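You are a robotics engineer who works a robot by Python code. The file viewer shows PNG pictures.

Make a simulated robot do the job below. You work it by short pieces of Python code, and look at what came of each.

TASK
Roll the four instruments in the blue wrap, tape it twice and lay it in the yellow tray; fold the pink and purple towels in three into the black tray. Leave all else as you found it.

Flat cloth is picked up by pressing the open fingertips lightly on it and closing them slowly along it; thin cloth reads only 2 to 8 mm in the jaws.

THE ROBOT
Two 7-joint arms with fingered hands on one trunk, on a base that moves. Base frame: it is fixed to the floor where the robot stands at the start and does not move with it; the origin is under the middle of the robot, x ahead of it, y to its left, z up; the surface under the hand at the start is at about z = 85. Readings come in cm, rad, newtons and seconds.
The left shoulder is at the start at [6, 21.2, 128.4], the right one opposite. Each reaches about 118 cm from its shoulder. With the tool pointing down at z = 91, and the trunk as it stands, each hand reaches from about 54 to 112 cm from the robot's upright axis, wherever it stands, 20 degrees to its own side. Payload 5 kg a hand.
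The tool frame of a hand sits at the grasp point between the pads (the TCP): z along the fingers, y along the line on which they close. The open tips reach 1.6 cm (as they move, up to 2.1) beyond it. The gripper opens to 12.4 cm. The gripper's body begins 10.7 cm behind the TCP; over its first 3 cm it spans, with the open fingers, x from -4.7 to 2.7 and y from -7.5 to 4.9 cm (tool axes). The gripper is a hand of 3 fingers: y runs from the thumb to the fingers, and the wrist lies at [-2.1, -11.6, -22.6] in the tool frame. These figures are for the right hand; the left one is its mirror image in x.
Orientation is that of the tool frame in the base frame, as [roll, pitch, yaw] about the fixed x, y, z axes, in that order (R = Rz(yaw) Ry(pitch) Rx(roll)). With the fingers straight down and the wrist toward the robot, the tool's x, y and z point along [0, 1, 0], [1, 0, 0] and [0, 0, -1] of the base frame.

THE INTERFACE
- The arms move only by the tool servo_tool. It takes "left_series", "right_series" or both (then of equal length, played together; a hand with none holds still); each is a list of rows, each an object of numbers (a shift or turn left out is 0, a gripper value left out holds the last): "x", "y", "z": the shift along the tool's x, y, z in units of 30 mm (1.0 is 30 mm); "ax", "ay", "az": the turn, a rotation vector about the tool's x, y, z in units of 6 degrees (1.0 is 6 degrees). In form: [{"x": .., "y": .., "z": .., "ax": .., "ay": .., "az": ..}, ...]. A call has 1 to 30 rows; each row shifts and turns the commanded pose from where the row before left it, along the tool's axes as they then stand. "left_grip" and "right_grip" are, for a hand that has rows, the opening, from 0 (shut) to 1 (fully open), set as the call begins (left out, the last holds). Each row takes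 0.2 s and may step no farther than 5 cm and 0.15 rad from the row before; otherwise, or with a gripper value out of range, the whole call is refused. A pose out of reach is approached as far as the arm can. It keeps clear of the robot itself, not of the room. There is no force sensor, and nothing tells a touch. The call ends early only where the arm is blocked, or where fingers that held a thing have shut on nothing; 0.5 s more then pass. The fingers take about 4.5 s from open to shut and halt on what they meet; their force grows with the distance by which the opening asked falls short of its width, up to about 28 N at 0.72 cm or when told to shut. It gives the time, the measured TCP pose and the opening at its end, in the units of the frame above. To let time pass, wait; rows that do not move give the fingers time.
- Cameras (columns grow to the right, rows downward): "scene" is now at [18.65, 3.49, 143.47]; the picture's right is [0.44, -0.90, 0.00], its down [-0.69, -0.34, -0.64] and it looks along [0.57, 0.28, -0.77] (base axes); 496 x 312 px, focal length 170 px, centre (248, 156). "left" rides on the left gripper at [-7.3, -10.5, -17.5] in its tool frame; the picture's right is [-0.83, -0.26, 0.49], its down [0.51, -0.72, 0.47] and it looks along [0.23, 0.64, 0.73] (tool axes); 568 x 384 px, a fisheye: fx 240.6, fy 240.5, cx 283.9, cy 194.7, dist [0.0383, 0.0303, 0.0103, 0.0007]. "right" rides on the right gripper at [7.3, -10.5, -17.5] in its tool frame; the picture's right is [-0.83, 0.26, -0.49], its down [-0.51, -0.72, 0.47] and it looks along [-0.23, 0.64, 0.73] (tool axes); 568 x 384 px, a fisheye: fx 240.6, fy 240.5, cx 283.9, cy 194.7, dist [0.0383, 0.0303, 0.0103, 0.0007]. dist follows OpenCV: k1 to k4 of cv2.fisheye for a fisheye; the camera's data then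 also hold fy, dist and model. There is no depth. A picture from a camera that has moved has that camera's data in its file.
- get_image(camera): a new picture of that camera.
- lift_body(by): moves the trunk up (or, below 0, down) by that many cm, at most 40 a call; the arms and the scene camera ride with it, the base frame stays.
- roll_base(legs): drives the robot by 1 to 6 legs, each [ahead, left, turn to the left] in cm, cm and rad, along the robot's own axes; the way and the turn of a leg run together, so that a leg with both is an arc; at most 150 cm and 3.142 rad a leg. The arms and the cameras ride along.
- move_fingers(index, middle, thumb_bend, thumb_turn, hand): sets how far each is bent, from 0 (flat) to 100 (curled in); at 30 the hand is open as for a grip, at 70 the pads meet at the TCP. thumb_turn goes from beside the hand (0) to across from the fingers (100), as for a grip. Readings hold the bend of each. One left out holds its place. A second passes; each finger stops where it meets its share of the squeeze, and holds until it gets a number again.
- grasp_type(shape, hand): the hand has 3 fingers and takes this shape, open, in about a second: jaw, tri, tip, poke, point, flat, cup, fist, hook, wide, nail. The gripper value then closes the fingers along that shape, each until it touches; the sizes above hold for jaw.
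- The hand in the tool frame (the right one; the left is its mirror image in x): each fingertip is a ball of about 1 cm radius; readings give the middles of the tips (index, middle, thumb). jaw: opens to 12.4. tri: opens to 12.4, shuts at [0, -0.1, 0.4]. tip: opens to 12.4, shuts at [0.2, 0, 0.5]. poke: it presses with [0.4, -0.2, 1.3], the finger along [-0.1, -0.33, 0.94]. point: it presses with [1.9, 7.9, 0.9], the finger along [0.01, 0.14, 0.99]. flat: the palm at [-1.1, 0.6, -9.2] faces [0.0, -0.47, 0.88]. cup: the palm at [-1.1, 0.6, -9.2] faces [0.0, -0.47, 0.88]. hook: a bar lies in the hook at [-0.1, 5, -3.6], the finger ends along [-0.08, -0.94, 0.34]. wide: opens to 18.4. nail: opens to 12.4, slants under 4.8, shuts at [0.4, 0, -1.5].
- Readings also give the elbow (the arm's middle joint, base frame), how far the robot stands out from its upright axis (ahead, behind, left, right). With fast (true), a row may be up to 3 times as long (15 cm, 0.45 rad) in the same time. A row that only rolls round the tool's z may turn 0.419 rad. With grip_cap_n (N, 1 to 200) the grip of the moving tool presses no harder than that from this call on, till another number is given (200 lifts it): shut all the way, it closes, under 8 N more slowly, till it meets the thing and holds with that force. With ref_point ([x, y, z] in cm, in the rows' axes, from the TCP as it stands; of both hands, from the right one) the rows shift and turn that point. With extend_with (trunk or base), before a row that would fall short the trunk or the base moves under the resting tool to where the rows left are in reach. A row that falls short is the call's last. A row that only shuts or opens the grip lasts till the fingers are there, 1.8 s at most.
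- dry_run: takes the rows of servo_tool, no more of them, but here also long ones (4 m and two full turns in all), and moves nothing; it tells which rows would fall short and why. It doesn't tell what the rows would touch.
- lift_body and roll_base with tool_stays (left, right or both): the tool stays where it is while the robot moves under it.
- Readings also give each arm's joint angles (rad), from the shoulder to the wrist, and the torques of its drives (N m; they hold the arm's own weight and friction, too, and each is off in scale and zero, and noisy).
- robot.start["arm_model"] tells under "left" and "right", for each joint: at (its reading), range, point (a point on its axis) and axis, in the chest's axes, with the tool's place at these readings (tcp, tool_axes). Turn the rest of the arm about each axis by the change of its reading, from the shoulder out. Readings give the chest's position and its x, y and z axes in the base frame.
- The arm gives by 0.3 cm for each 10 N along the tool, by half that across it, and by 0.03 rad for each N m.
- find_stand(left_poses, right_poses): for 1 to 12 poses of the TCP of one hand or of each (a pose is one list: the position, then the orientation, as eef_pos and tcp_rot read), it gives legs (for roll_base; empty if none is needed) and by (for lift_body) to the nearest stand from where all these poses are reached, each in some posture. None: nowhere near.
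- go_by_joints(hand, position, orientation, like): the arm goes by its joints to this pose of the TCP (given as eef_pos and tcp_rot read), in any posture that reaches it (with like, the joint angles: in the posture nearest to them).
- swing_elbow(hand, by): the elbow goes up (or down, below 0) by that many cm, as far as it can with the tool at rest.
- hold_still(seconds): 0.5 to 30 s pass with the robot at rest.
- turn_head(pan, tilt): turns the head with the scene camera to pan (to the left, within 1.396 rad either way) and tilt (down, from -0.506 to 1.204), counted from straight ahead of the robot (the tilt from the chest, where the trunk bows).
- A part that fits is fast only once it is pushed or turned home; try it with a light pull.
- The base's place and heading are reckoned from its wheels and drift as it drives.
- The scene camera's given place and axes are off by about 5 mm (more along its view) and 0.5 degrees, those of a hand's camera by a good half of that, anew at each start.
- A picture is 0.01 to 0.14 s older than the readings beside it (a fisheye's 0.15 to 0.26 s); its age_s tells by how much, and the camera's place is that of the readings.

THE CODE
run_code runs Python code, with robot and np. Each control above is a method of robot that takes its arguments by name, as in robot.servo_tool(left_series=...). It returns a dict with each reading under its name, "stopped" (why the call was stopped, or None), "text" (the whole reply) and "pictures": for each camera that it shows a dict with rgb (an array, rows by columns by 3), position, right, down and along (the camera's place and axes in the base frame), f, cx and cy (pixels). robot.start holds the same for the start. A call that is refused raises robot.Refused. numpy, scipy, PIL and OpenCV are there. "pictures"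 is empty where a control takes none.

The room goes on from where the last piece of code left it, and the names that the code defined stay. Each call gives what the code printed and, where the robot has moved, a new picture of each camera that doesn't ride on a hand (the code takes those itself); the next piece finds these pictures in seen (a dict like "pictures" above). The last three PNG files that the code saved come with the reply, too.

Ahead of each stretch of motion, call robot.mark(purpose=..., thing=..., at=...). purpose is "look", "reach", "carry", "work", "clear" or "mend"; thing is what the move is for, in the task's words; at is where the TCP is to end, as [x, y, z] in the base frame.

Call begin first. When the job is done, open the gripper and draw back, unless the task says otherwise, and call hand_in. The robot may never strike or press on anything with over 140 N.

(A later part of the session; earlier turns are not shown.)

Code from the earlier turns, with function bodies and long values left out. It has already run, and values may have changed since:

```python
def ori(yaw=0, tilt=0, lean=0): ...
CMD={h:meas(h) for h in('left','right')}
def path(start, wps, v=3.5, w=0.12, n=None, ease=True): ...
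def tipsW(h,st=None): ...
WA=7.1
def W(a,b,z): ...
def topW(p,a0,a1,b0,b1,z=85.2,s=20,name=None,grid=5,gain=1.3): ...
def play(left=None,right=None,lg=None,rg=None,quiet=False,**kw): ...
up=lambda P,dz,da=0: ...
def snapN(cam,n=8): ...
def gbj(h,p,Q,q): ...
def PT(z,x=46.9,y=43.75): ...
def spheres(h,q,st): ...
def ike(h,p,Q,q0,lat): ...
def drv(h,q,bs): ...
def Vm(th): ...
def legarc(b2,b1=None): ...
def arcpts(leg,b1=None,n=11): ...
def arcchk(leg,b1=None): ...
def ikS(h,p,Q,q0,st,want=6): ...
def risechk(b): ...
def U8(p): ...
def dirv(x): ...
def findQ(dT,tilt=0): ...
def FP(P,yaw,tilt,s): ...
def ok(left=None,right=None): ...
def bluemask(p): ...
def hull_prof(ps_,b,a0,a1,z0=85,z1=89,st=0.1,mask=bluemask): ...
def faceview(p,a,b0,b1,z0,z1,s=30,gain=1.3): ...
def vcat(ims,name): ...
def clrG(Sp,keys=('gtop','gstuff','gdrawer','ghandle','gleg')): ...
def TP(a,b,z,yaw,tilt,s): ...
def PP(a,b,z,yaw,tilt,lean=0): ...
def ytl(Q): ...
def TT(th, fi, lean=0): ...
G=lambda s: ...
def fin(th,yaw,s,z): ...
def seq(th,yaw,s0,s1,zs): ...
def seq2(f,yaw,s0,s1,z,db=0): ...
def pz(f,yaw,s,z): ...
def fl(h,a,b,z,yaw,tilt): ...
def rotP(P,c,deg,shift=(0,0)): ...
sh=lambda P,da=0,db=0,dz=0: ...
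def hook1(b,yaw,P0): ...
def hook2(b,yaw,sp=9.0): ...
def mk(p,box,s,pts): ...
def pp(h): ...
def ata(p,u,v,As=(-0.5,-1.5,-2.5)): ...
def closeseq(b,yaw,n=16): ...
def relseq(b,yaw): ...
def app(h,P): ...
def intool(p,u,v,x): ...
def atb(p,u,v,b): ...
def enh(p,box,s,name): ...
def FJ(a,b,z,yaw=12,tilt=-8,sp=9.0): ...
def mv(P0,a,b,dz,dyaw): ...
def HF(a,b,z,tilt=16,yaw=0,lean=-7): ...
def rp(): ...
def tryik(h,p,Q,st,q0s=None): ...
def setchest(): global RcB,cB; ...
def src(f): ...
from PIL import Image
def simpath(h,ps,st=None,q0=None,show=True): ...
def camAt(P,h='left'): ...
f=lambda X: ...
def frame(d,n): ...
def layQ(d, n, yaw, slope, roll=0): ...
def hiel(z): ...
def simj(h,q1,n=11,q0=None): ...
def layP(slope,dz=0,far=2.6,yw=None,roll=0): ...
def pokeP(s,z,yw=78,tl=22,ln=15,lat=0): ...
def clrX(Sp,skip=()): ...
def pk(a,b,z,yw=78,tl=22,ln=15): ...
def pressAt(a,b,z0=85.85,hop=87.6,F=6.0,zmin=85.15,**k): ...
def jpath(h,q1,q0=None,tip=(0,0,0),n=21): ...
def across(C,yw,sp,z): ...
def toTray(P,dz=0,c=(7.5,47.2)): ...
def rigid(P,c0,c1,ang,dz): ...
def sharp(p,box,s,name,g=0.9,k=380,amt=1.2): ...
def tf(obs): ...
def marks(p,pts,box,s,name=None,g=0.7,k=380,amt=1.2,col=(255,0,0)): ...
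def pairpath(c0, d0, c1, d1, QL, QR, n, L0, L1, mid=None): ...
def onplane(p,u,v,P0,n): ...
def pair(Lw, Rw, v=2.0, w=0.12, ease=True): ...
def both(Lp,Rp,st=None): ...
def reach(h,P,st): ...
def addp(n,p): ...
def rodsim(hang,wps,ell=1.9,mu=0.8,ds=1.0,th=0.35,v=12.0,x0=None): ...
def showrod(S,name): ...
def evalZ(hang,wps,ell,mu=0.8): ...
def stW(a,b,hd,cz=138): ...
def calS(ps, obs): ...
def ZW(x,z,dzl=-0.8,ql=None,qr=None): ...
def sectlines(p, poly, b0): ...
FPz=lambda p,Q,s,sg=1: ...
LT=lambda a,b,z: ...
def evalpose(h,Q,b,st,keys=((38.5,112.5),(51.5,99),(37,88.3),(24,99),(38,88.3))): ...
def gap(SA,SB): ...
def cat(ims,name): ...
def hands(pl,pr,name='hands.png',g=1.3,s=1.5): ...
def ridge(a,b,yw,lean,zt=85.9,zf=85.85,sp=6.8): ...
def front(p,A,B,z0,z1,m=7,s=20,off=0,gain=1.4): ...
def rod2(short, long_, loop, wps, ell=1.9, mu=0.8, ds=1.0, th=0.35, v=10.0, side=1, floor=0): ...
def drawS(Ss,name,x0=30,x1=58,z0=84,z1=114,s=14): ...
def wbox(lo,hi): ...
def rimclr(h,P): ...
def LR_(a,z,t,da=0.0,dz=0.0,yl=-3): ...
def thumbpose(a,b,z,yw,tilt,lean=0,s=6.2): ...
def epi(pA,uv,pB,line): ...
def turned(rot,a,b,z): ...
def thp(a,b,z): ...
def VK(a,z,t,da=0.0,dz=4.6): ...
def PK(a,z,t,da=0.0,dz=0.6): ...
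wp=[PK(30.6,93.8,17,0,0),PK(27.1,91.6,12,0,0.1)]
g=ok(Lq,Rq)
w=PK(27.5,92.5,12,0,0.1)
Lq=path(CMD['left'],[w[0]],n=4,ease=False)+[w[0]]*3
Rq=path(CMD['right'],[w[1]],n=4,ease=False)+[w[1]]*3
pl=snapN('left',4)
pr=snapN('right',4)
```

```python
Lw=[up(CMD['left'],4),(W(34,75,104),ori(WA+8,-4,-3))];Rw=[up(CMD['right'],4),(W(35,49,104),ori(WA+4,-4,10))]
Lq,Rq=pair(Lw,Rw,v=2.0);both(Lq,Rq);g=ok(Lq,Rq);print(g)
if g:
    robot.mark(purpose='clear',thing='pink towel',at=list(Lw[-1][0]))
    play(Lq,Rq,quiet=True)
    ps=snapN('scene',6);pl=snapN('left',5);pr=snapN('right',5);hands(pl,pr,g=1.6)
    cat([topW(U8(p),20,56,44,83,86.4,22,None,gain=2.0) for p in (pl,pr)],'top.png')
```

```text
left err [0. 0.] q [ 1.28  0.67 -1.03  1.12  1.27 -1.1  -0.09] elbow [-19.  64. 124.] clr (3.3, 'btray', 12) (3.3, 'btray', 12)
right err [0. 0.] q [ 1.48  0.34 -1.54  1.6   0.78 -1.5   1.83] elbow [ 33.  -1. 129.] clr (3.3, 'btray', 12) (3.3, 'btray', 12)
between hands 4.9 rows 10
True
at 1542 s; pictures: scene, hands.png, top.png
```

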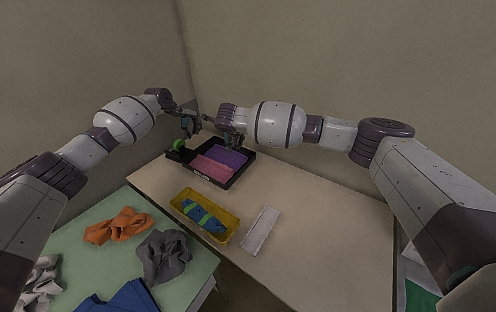

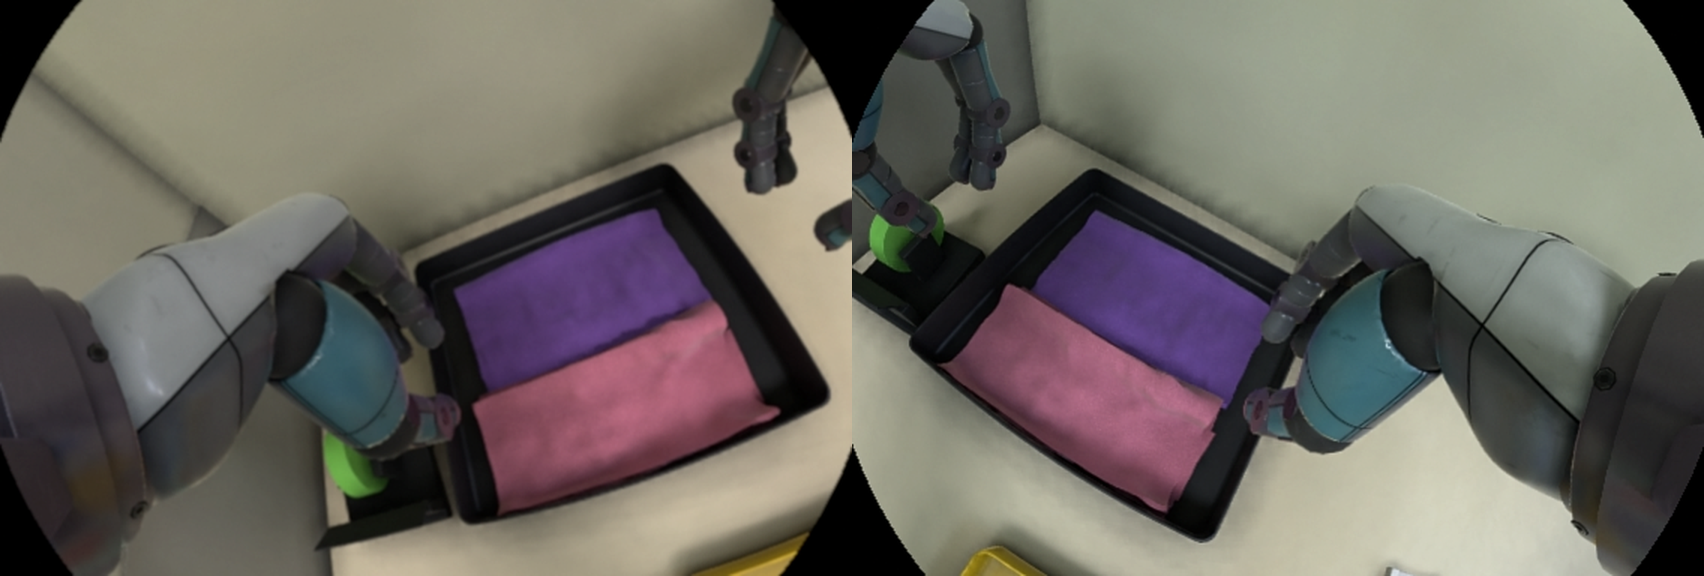

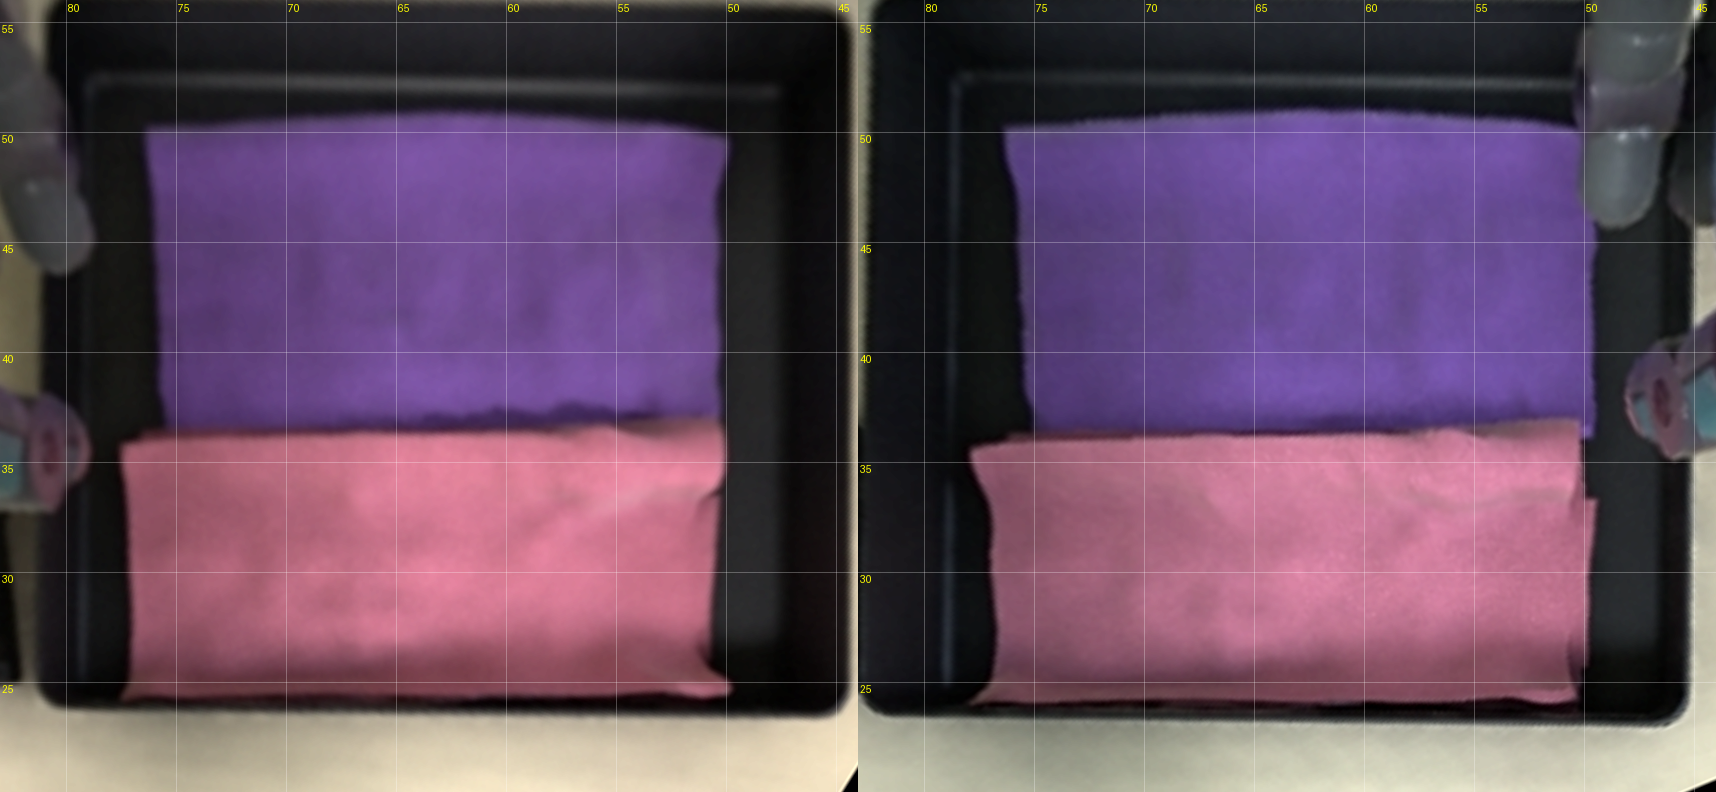

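```python
sharp(pl,(290,120,560,360),4,'l.png',g=0.8);sharp(pr,(40,120,300,370),4,'r.png',g=0.8)
sharp(ps,(150,125,290,260),7,'sc.png')
```

```text
at 1542 s; pictures: l.png, r.png, sc.png
```

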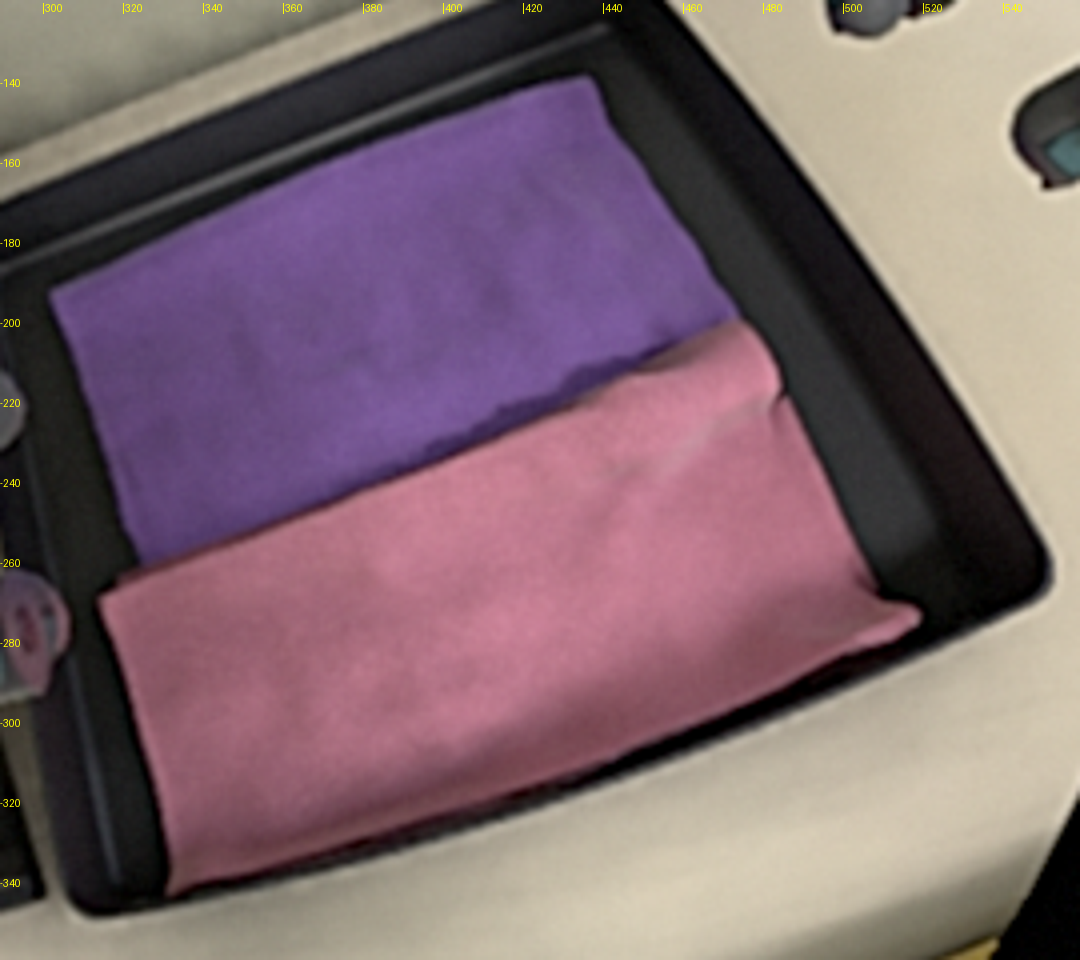

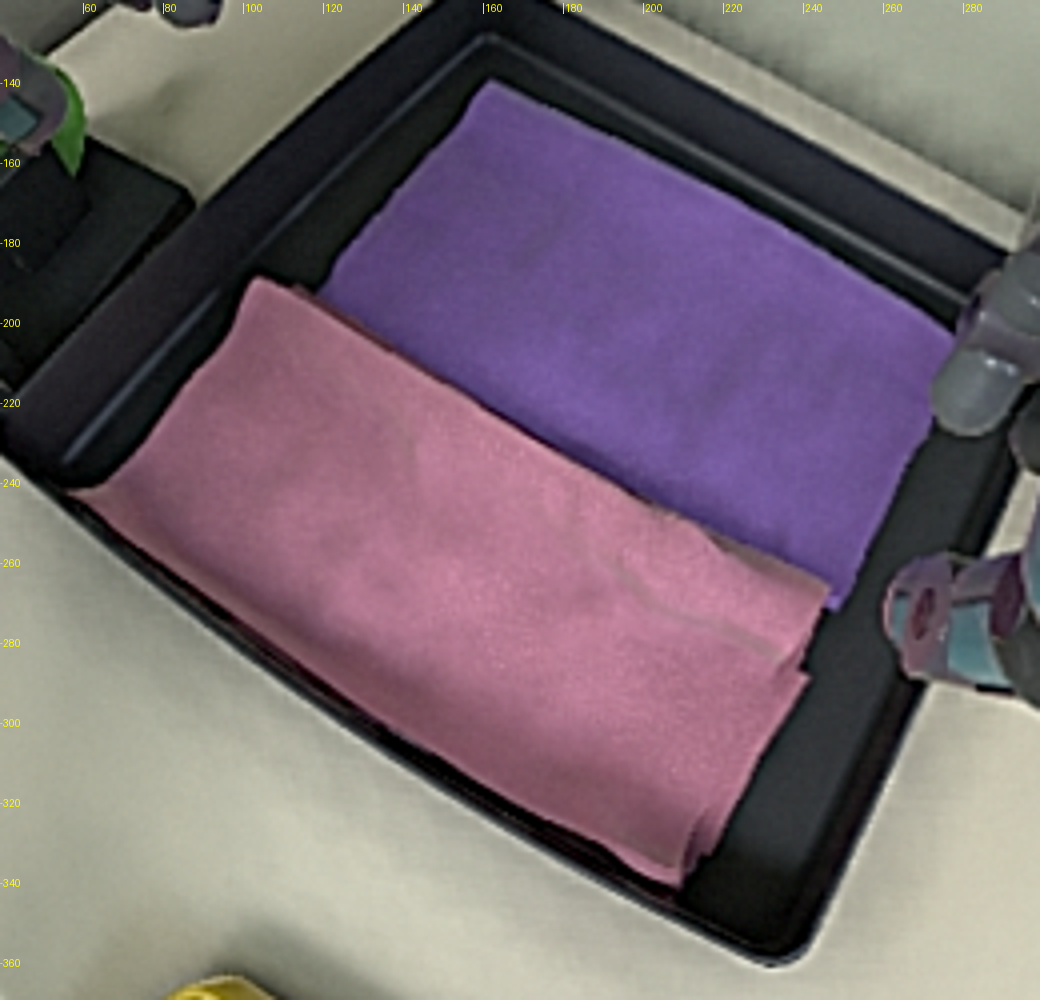

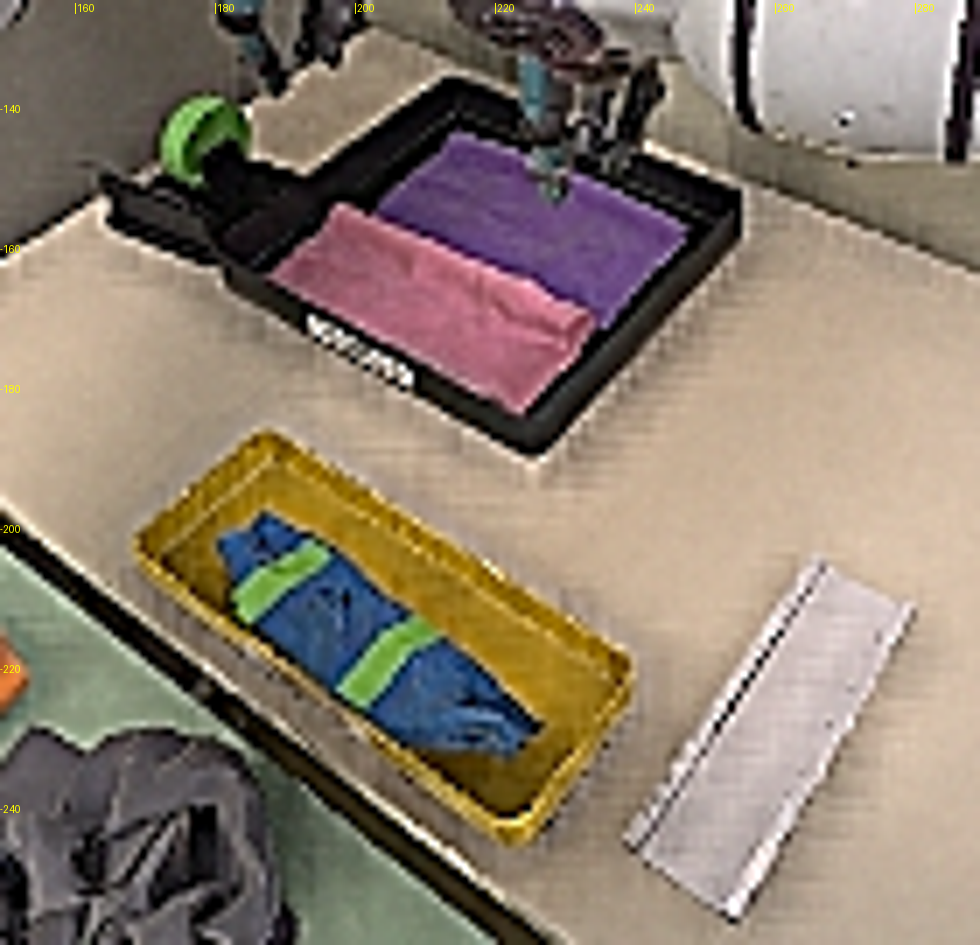

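```python
for nm,obs in dict(pinkNL=[(pl,331.5,343),(pr,56,242)],pinkNR=[(pl,519,273.5),(pr,207,335.5)],pinkFL=[(pl,314,268),(pr,103,188.5)],pinkFR=[(pl,474,199),(pr,246,266)],pinkhump=[(pl,484,217),(pr,235,285)],purFL=[(pl,301.5,191.5),(pr,161,139.5)]).items():
    print(nm,end=' ');tf(obs)
```

```text
pinkNL [24.18 77.1  87.75] [0.09 0.09] dist from right tcp 34.2
pinkNR [24.79 51.02 88.78] [0.06 0.06] dist from right tcp 18.4
pinkFL [35.38 77.1  87.74] [0.21 0.21] dist from right tcp 32.4
pinkFR [36.92 50.39 86.37] [0.06 0.06] dist from right tcp 17.7
pinkhump [33.53 50.61 86.62] [0.24 0.24] dist from right tcp 17.4
purFL [49.94 76.25 86.82] [0.15 0.15] dist from right tcp 35.4
at 1542 s; pictures: none, as the robot has not moved
```

```python
Lw=[(W(12,62,114),ori(WA+22,4,-8))];Rw=[(W(30,14,114),ori(WA+22,4,10))]
Lq,Rq=pair(Lw,Rw,v=3.0);both(Lq,Rq);g=ok(Lq,Rq);print(g)
if g:
    robot.mark(purpose='clear',thing='pink towel',at=list(Lw[-1][0]))
    play(Lq,Rq,lg=1,rg=1)
    ps=snapN('scene',6);pl=snapN('left',4);pr=snapN('right',4);hands(pl,pr,g=1.4)
    Image.fromarray(np.clip(U8(ps)['rgb']*1.25,0,255).astype(np.uint8)).resize((1488,936),Image.LANCZOS).save('sc.png')
```

```text
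left err [0. 0.] q [ 1.07  1.26 -0.92  2.09  1.13 -1.05  0.69] elbow [-46.  67. 129.] clr (14.3, 'btray', 12) (14.3, 'btray', 12)
right err [0.367 0.012] q [ 0.71  0.89 -0.52  2.45  0.67 -1.73  1.2 ] elbow [ 24. -35. 114.] clr (14.3, 'btray', 12) (14.3, 'btray', 12)
between hands 9.3 rows 15
True
left t 1545.6 pos [ 54.97  56.96 114.05] err [-0.02 -0.08  0.05] rot err [ 0.1 -0.1 -0.2] w 11.56 tips [[-0.9, 7.14, 0.32], [1.6, 7.19, 0.44], [-0.02, -7.24, 0.17]] 
   q [1.065, 1.257, -0.913, 2.086, 1.127, -1.047, 0.688] tau [25.41, 17.47, 18.41, 0.39, -0.36, 1.22, 0.27] elbow [-2.9, 54.1, 129.49] bend [31.0, 30.0, 34.0, 97.0]
right t 1545.6 pos [ 79.19  11.82 113.95] err [ 0.01 -0.02 -0.05] rot err [-0.1 -0.1 -0. ] w 11.67 tips [[0.89, 7.06, 0.39], [-1.55, 7.2, 0.44], [0.02, -7.37, 0.23]] 
   q [1.564, 1.182, -1.522, 2.468, 0.778, -1.37, 1.609] tau [27.37, 1.38, 15.36, 2.43, -1.87, 0.28, 0.34] elbow [85.11, -41.6, 135.4] bend [31.0, 30.0, 34.0, 98.0]
at 1550 s; pictures: scene, hands.png, sc.png
```

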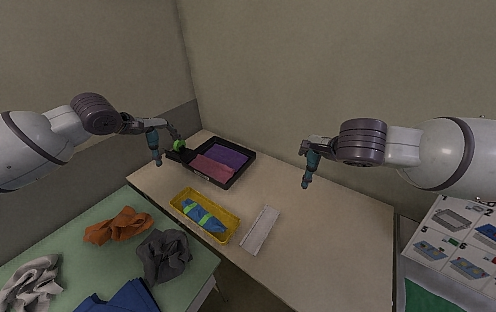

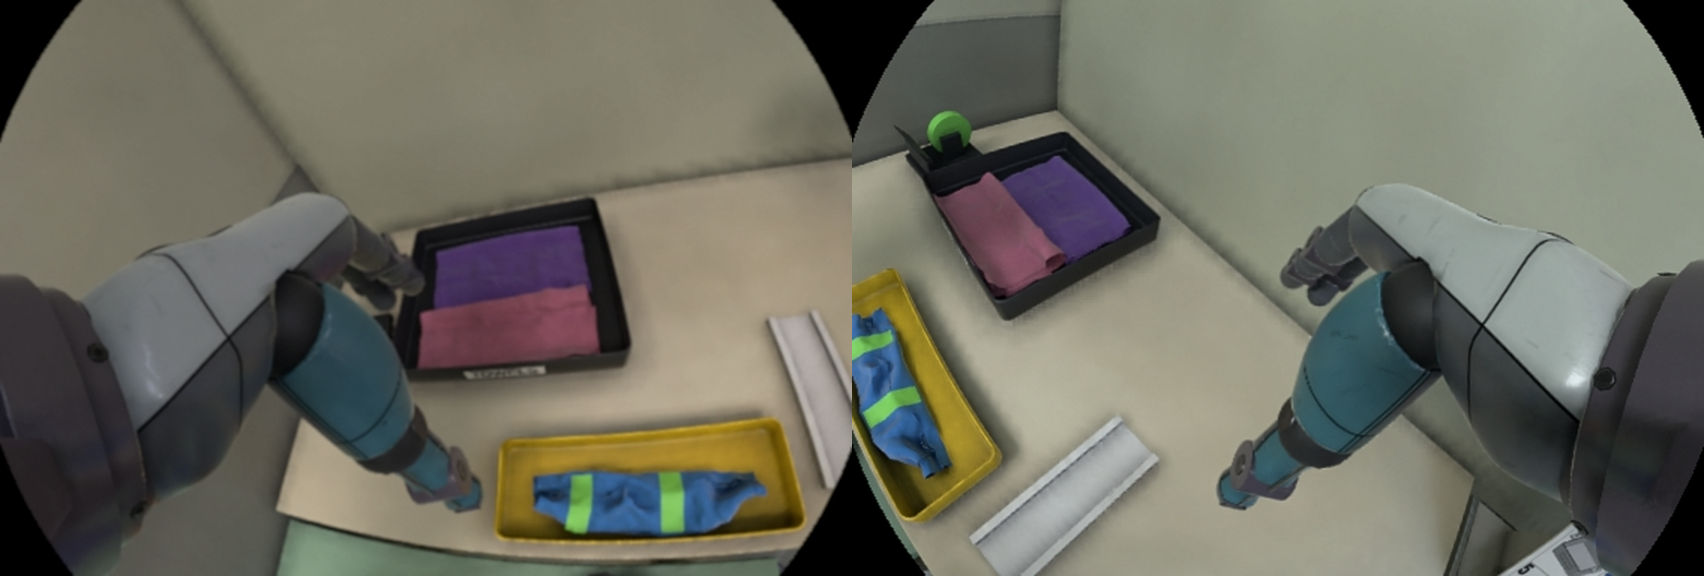

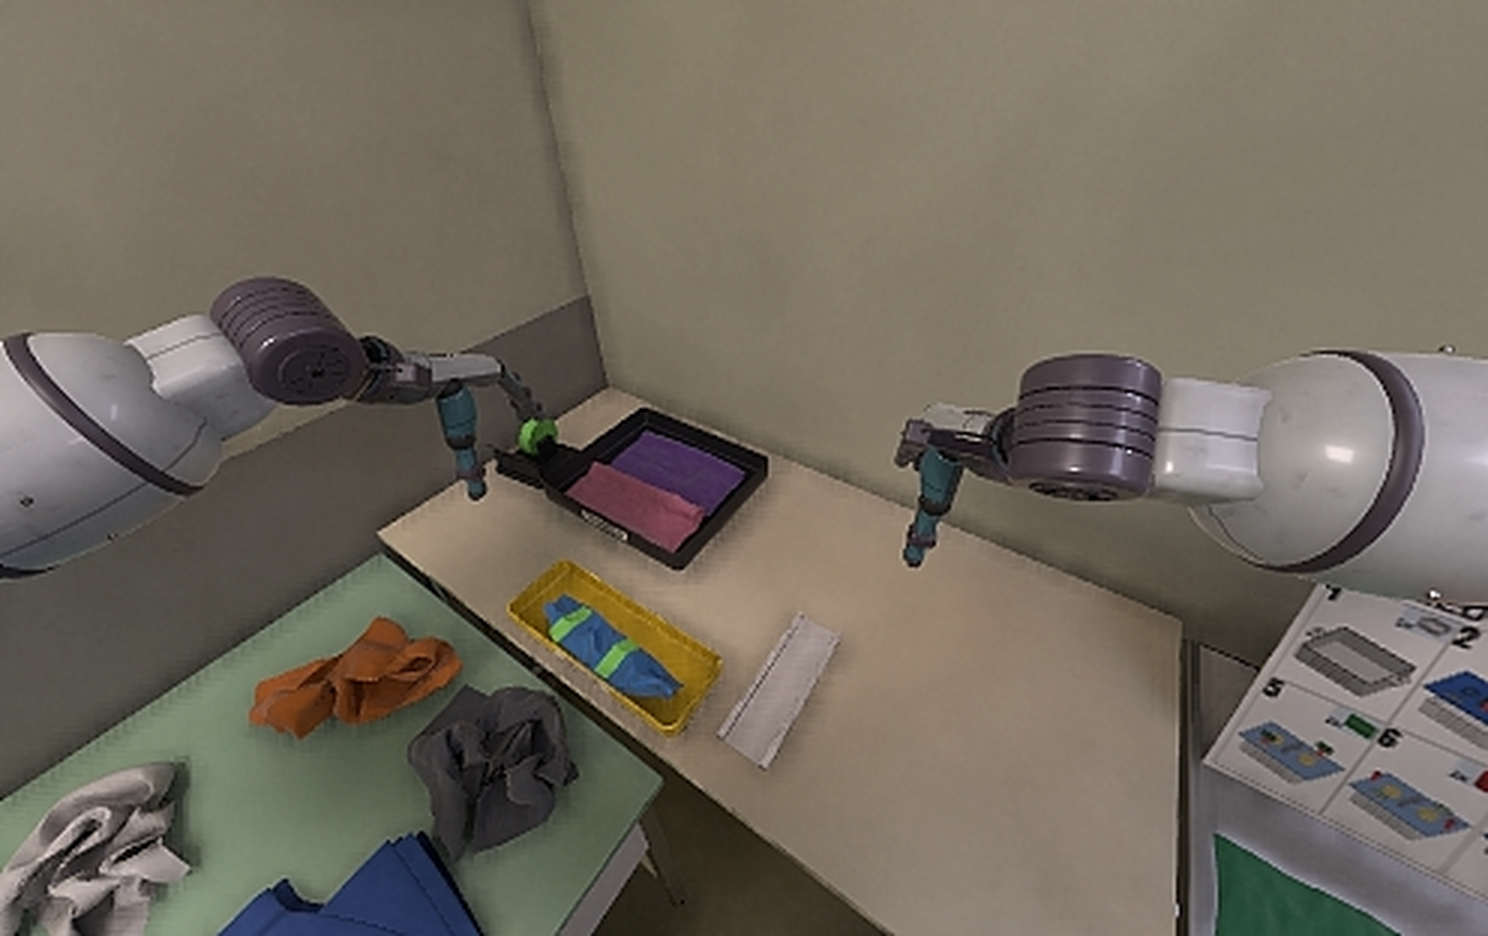

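```python
from PIL import Image
r = robot.get_image(camera="scene")
p = r["pictures"]["scene"]
Image.fromarray(p["rgb"]).resize((1488,936), Image.LANCZOS).save("/tmp/final_scene.png")
for cam in ("left","right"):
    q = robot.get_image(camera=cam)["pictures"][cam]
    Image.fromarray(q["rgb"]).resize((1136,768), Image.LANCZOS).save(f"/tmp/final_{cam}.png")
print(r["text"][:1500])
```

```text
taken
at 1553 s; pictures: final_scene.png, final_left.png, final_right.png
```

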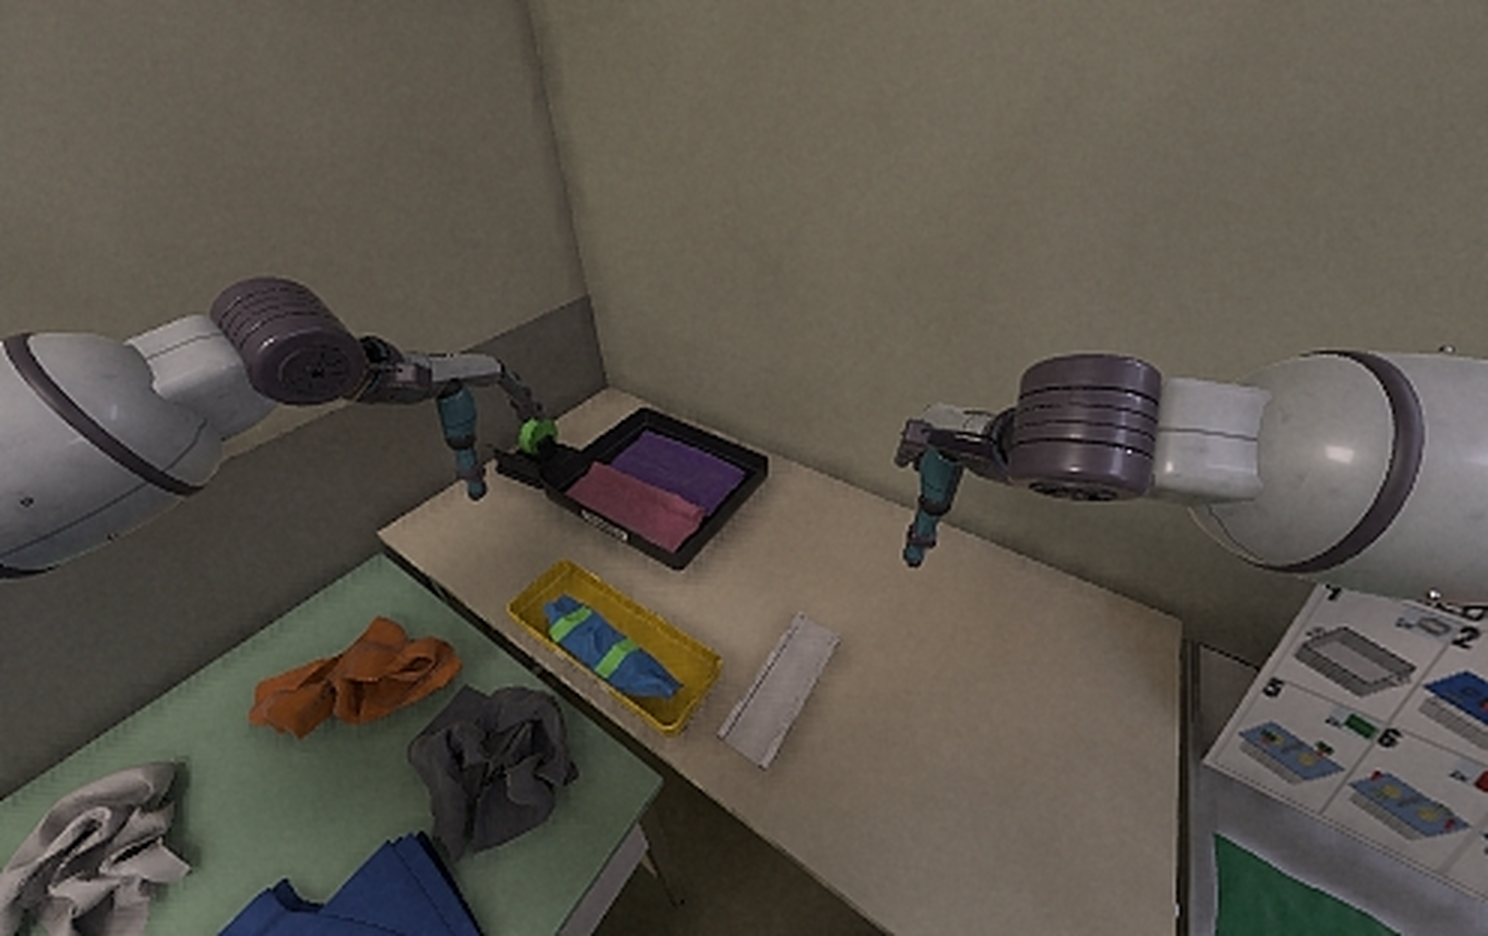

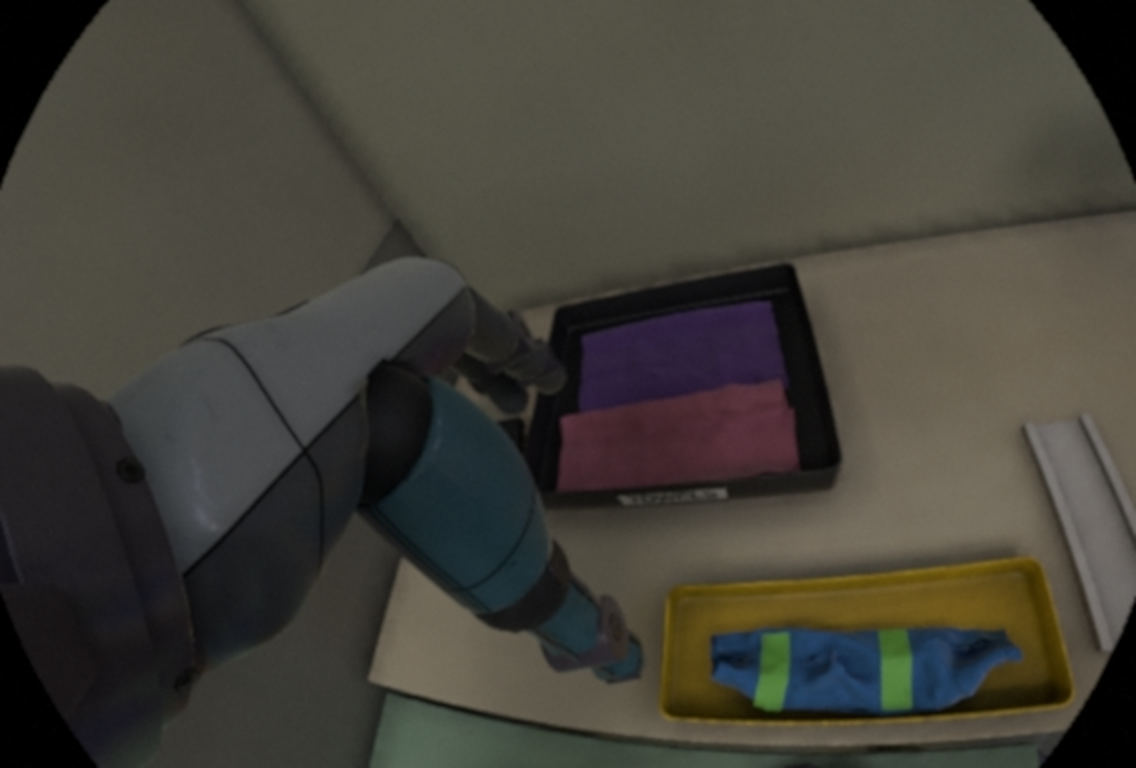

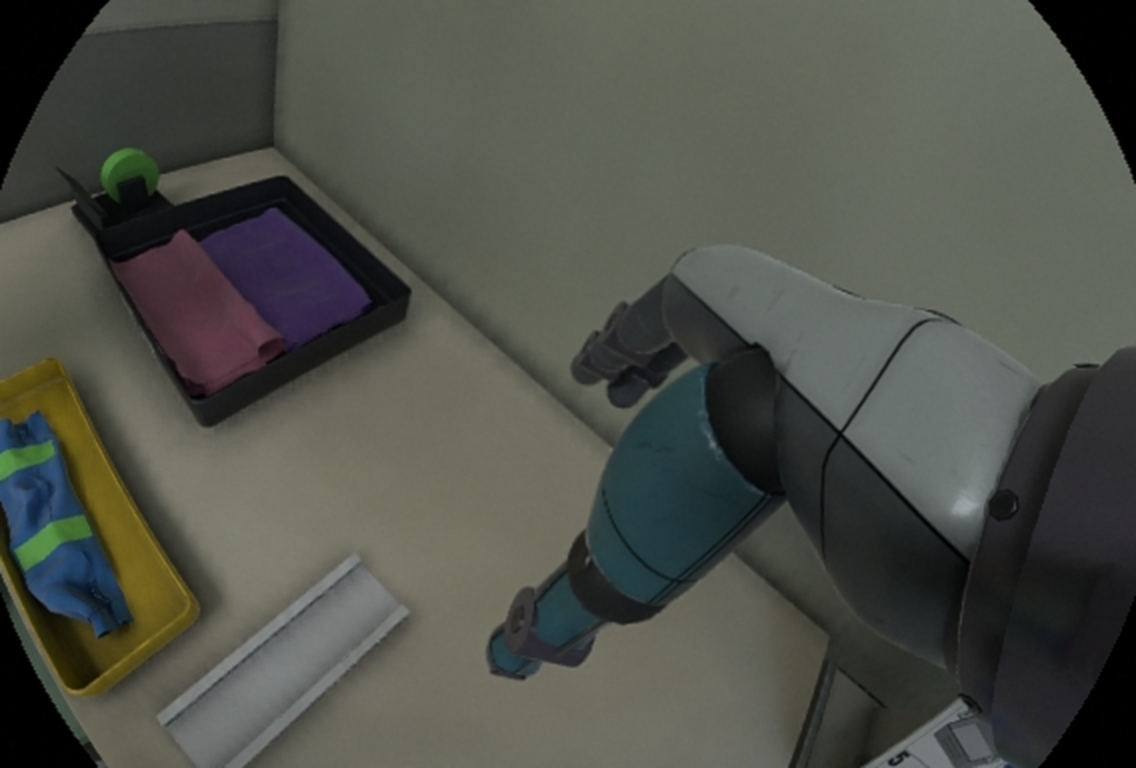

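Request:
hand_in()

```text
Handed in.
```

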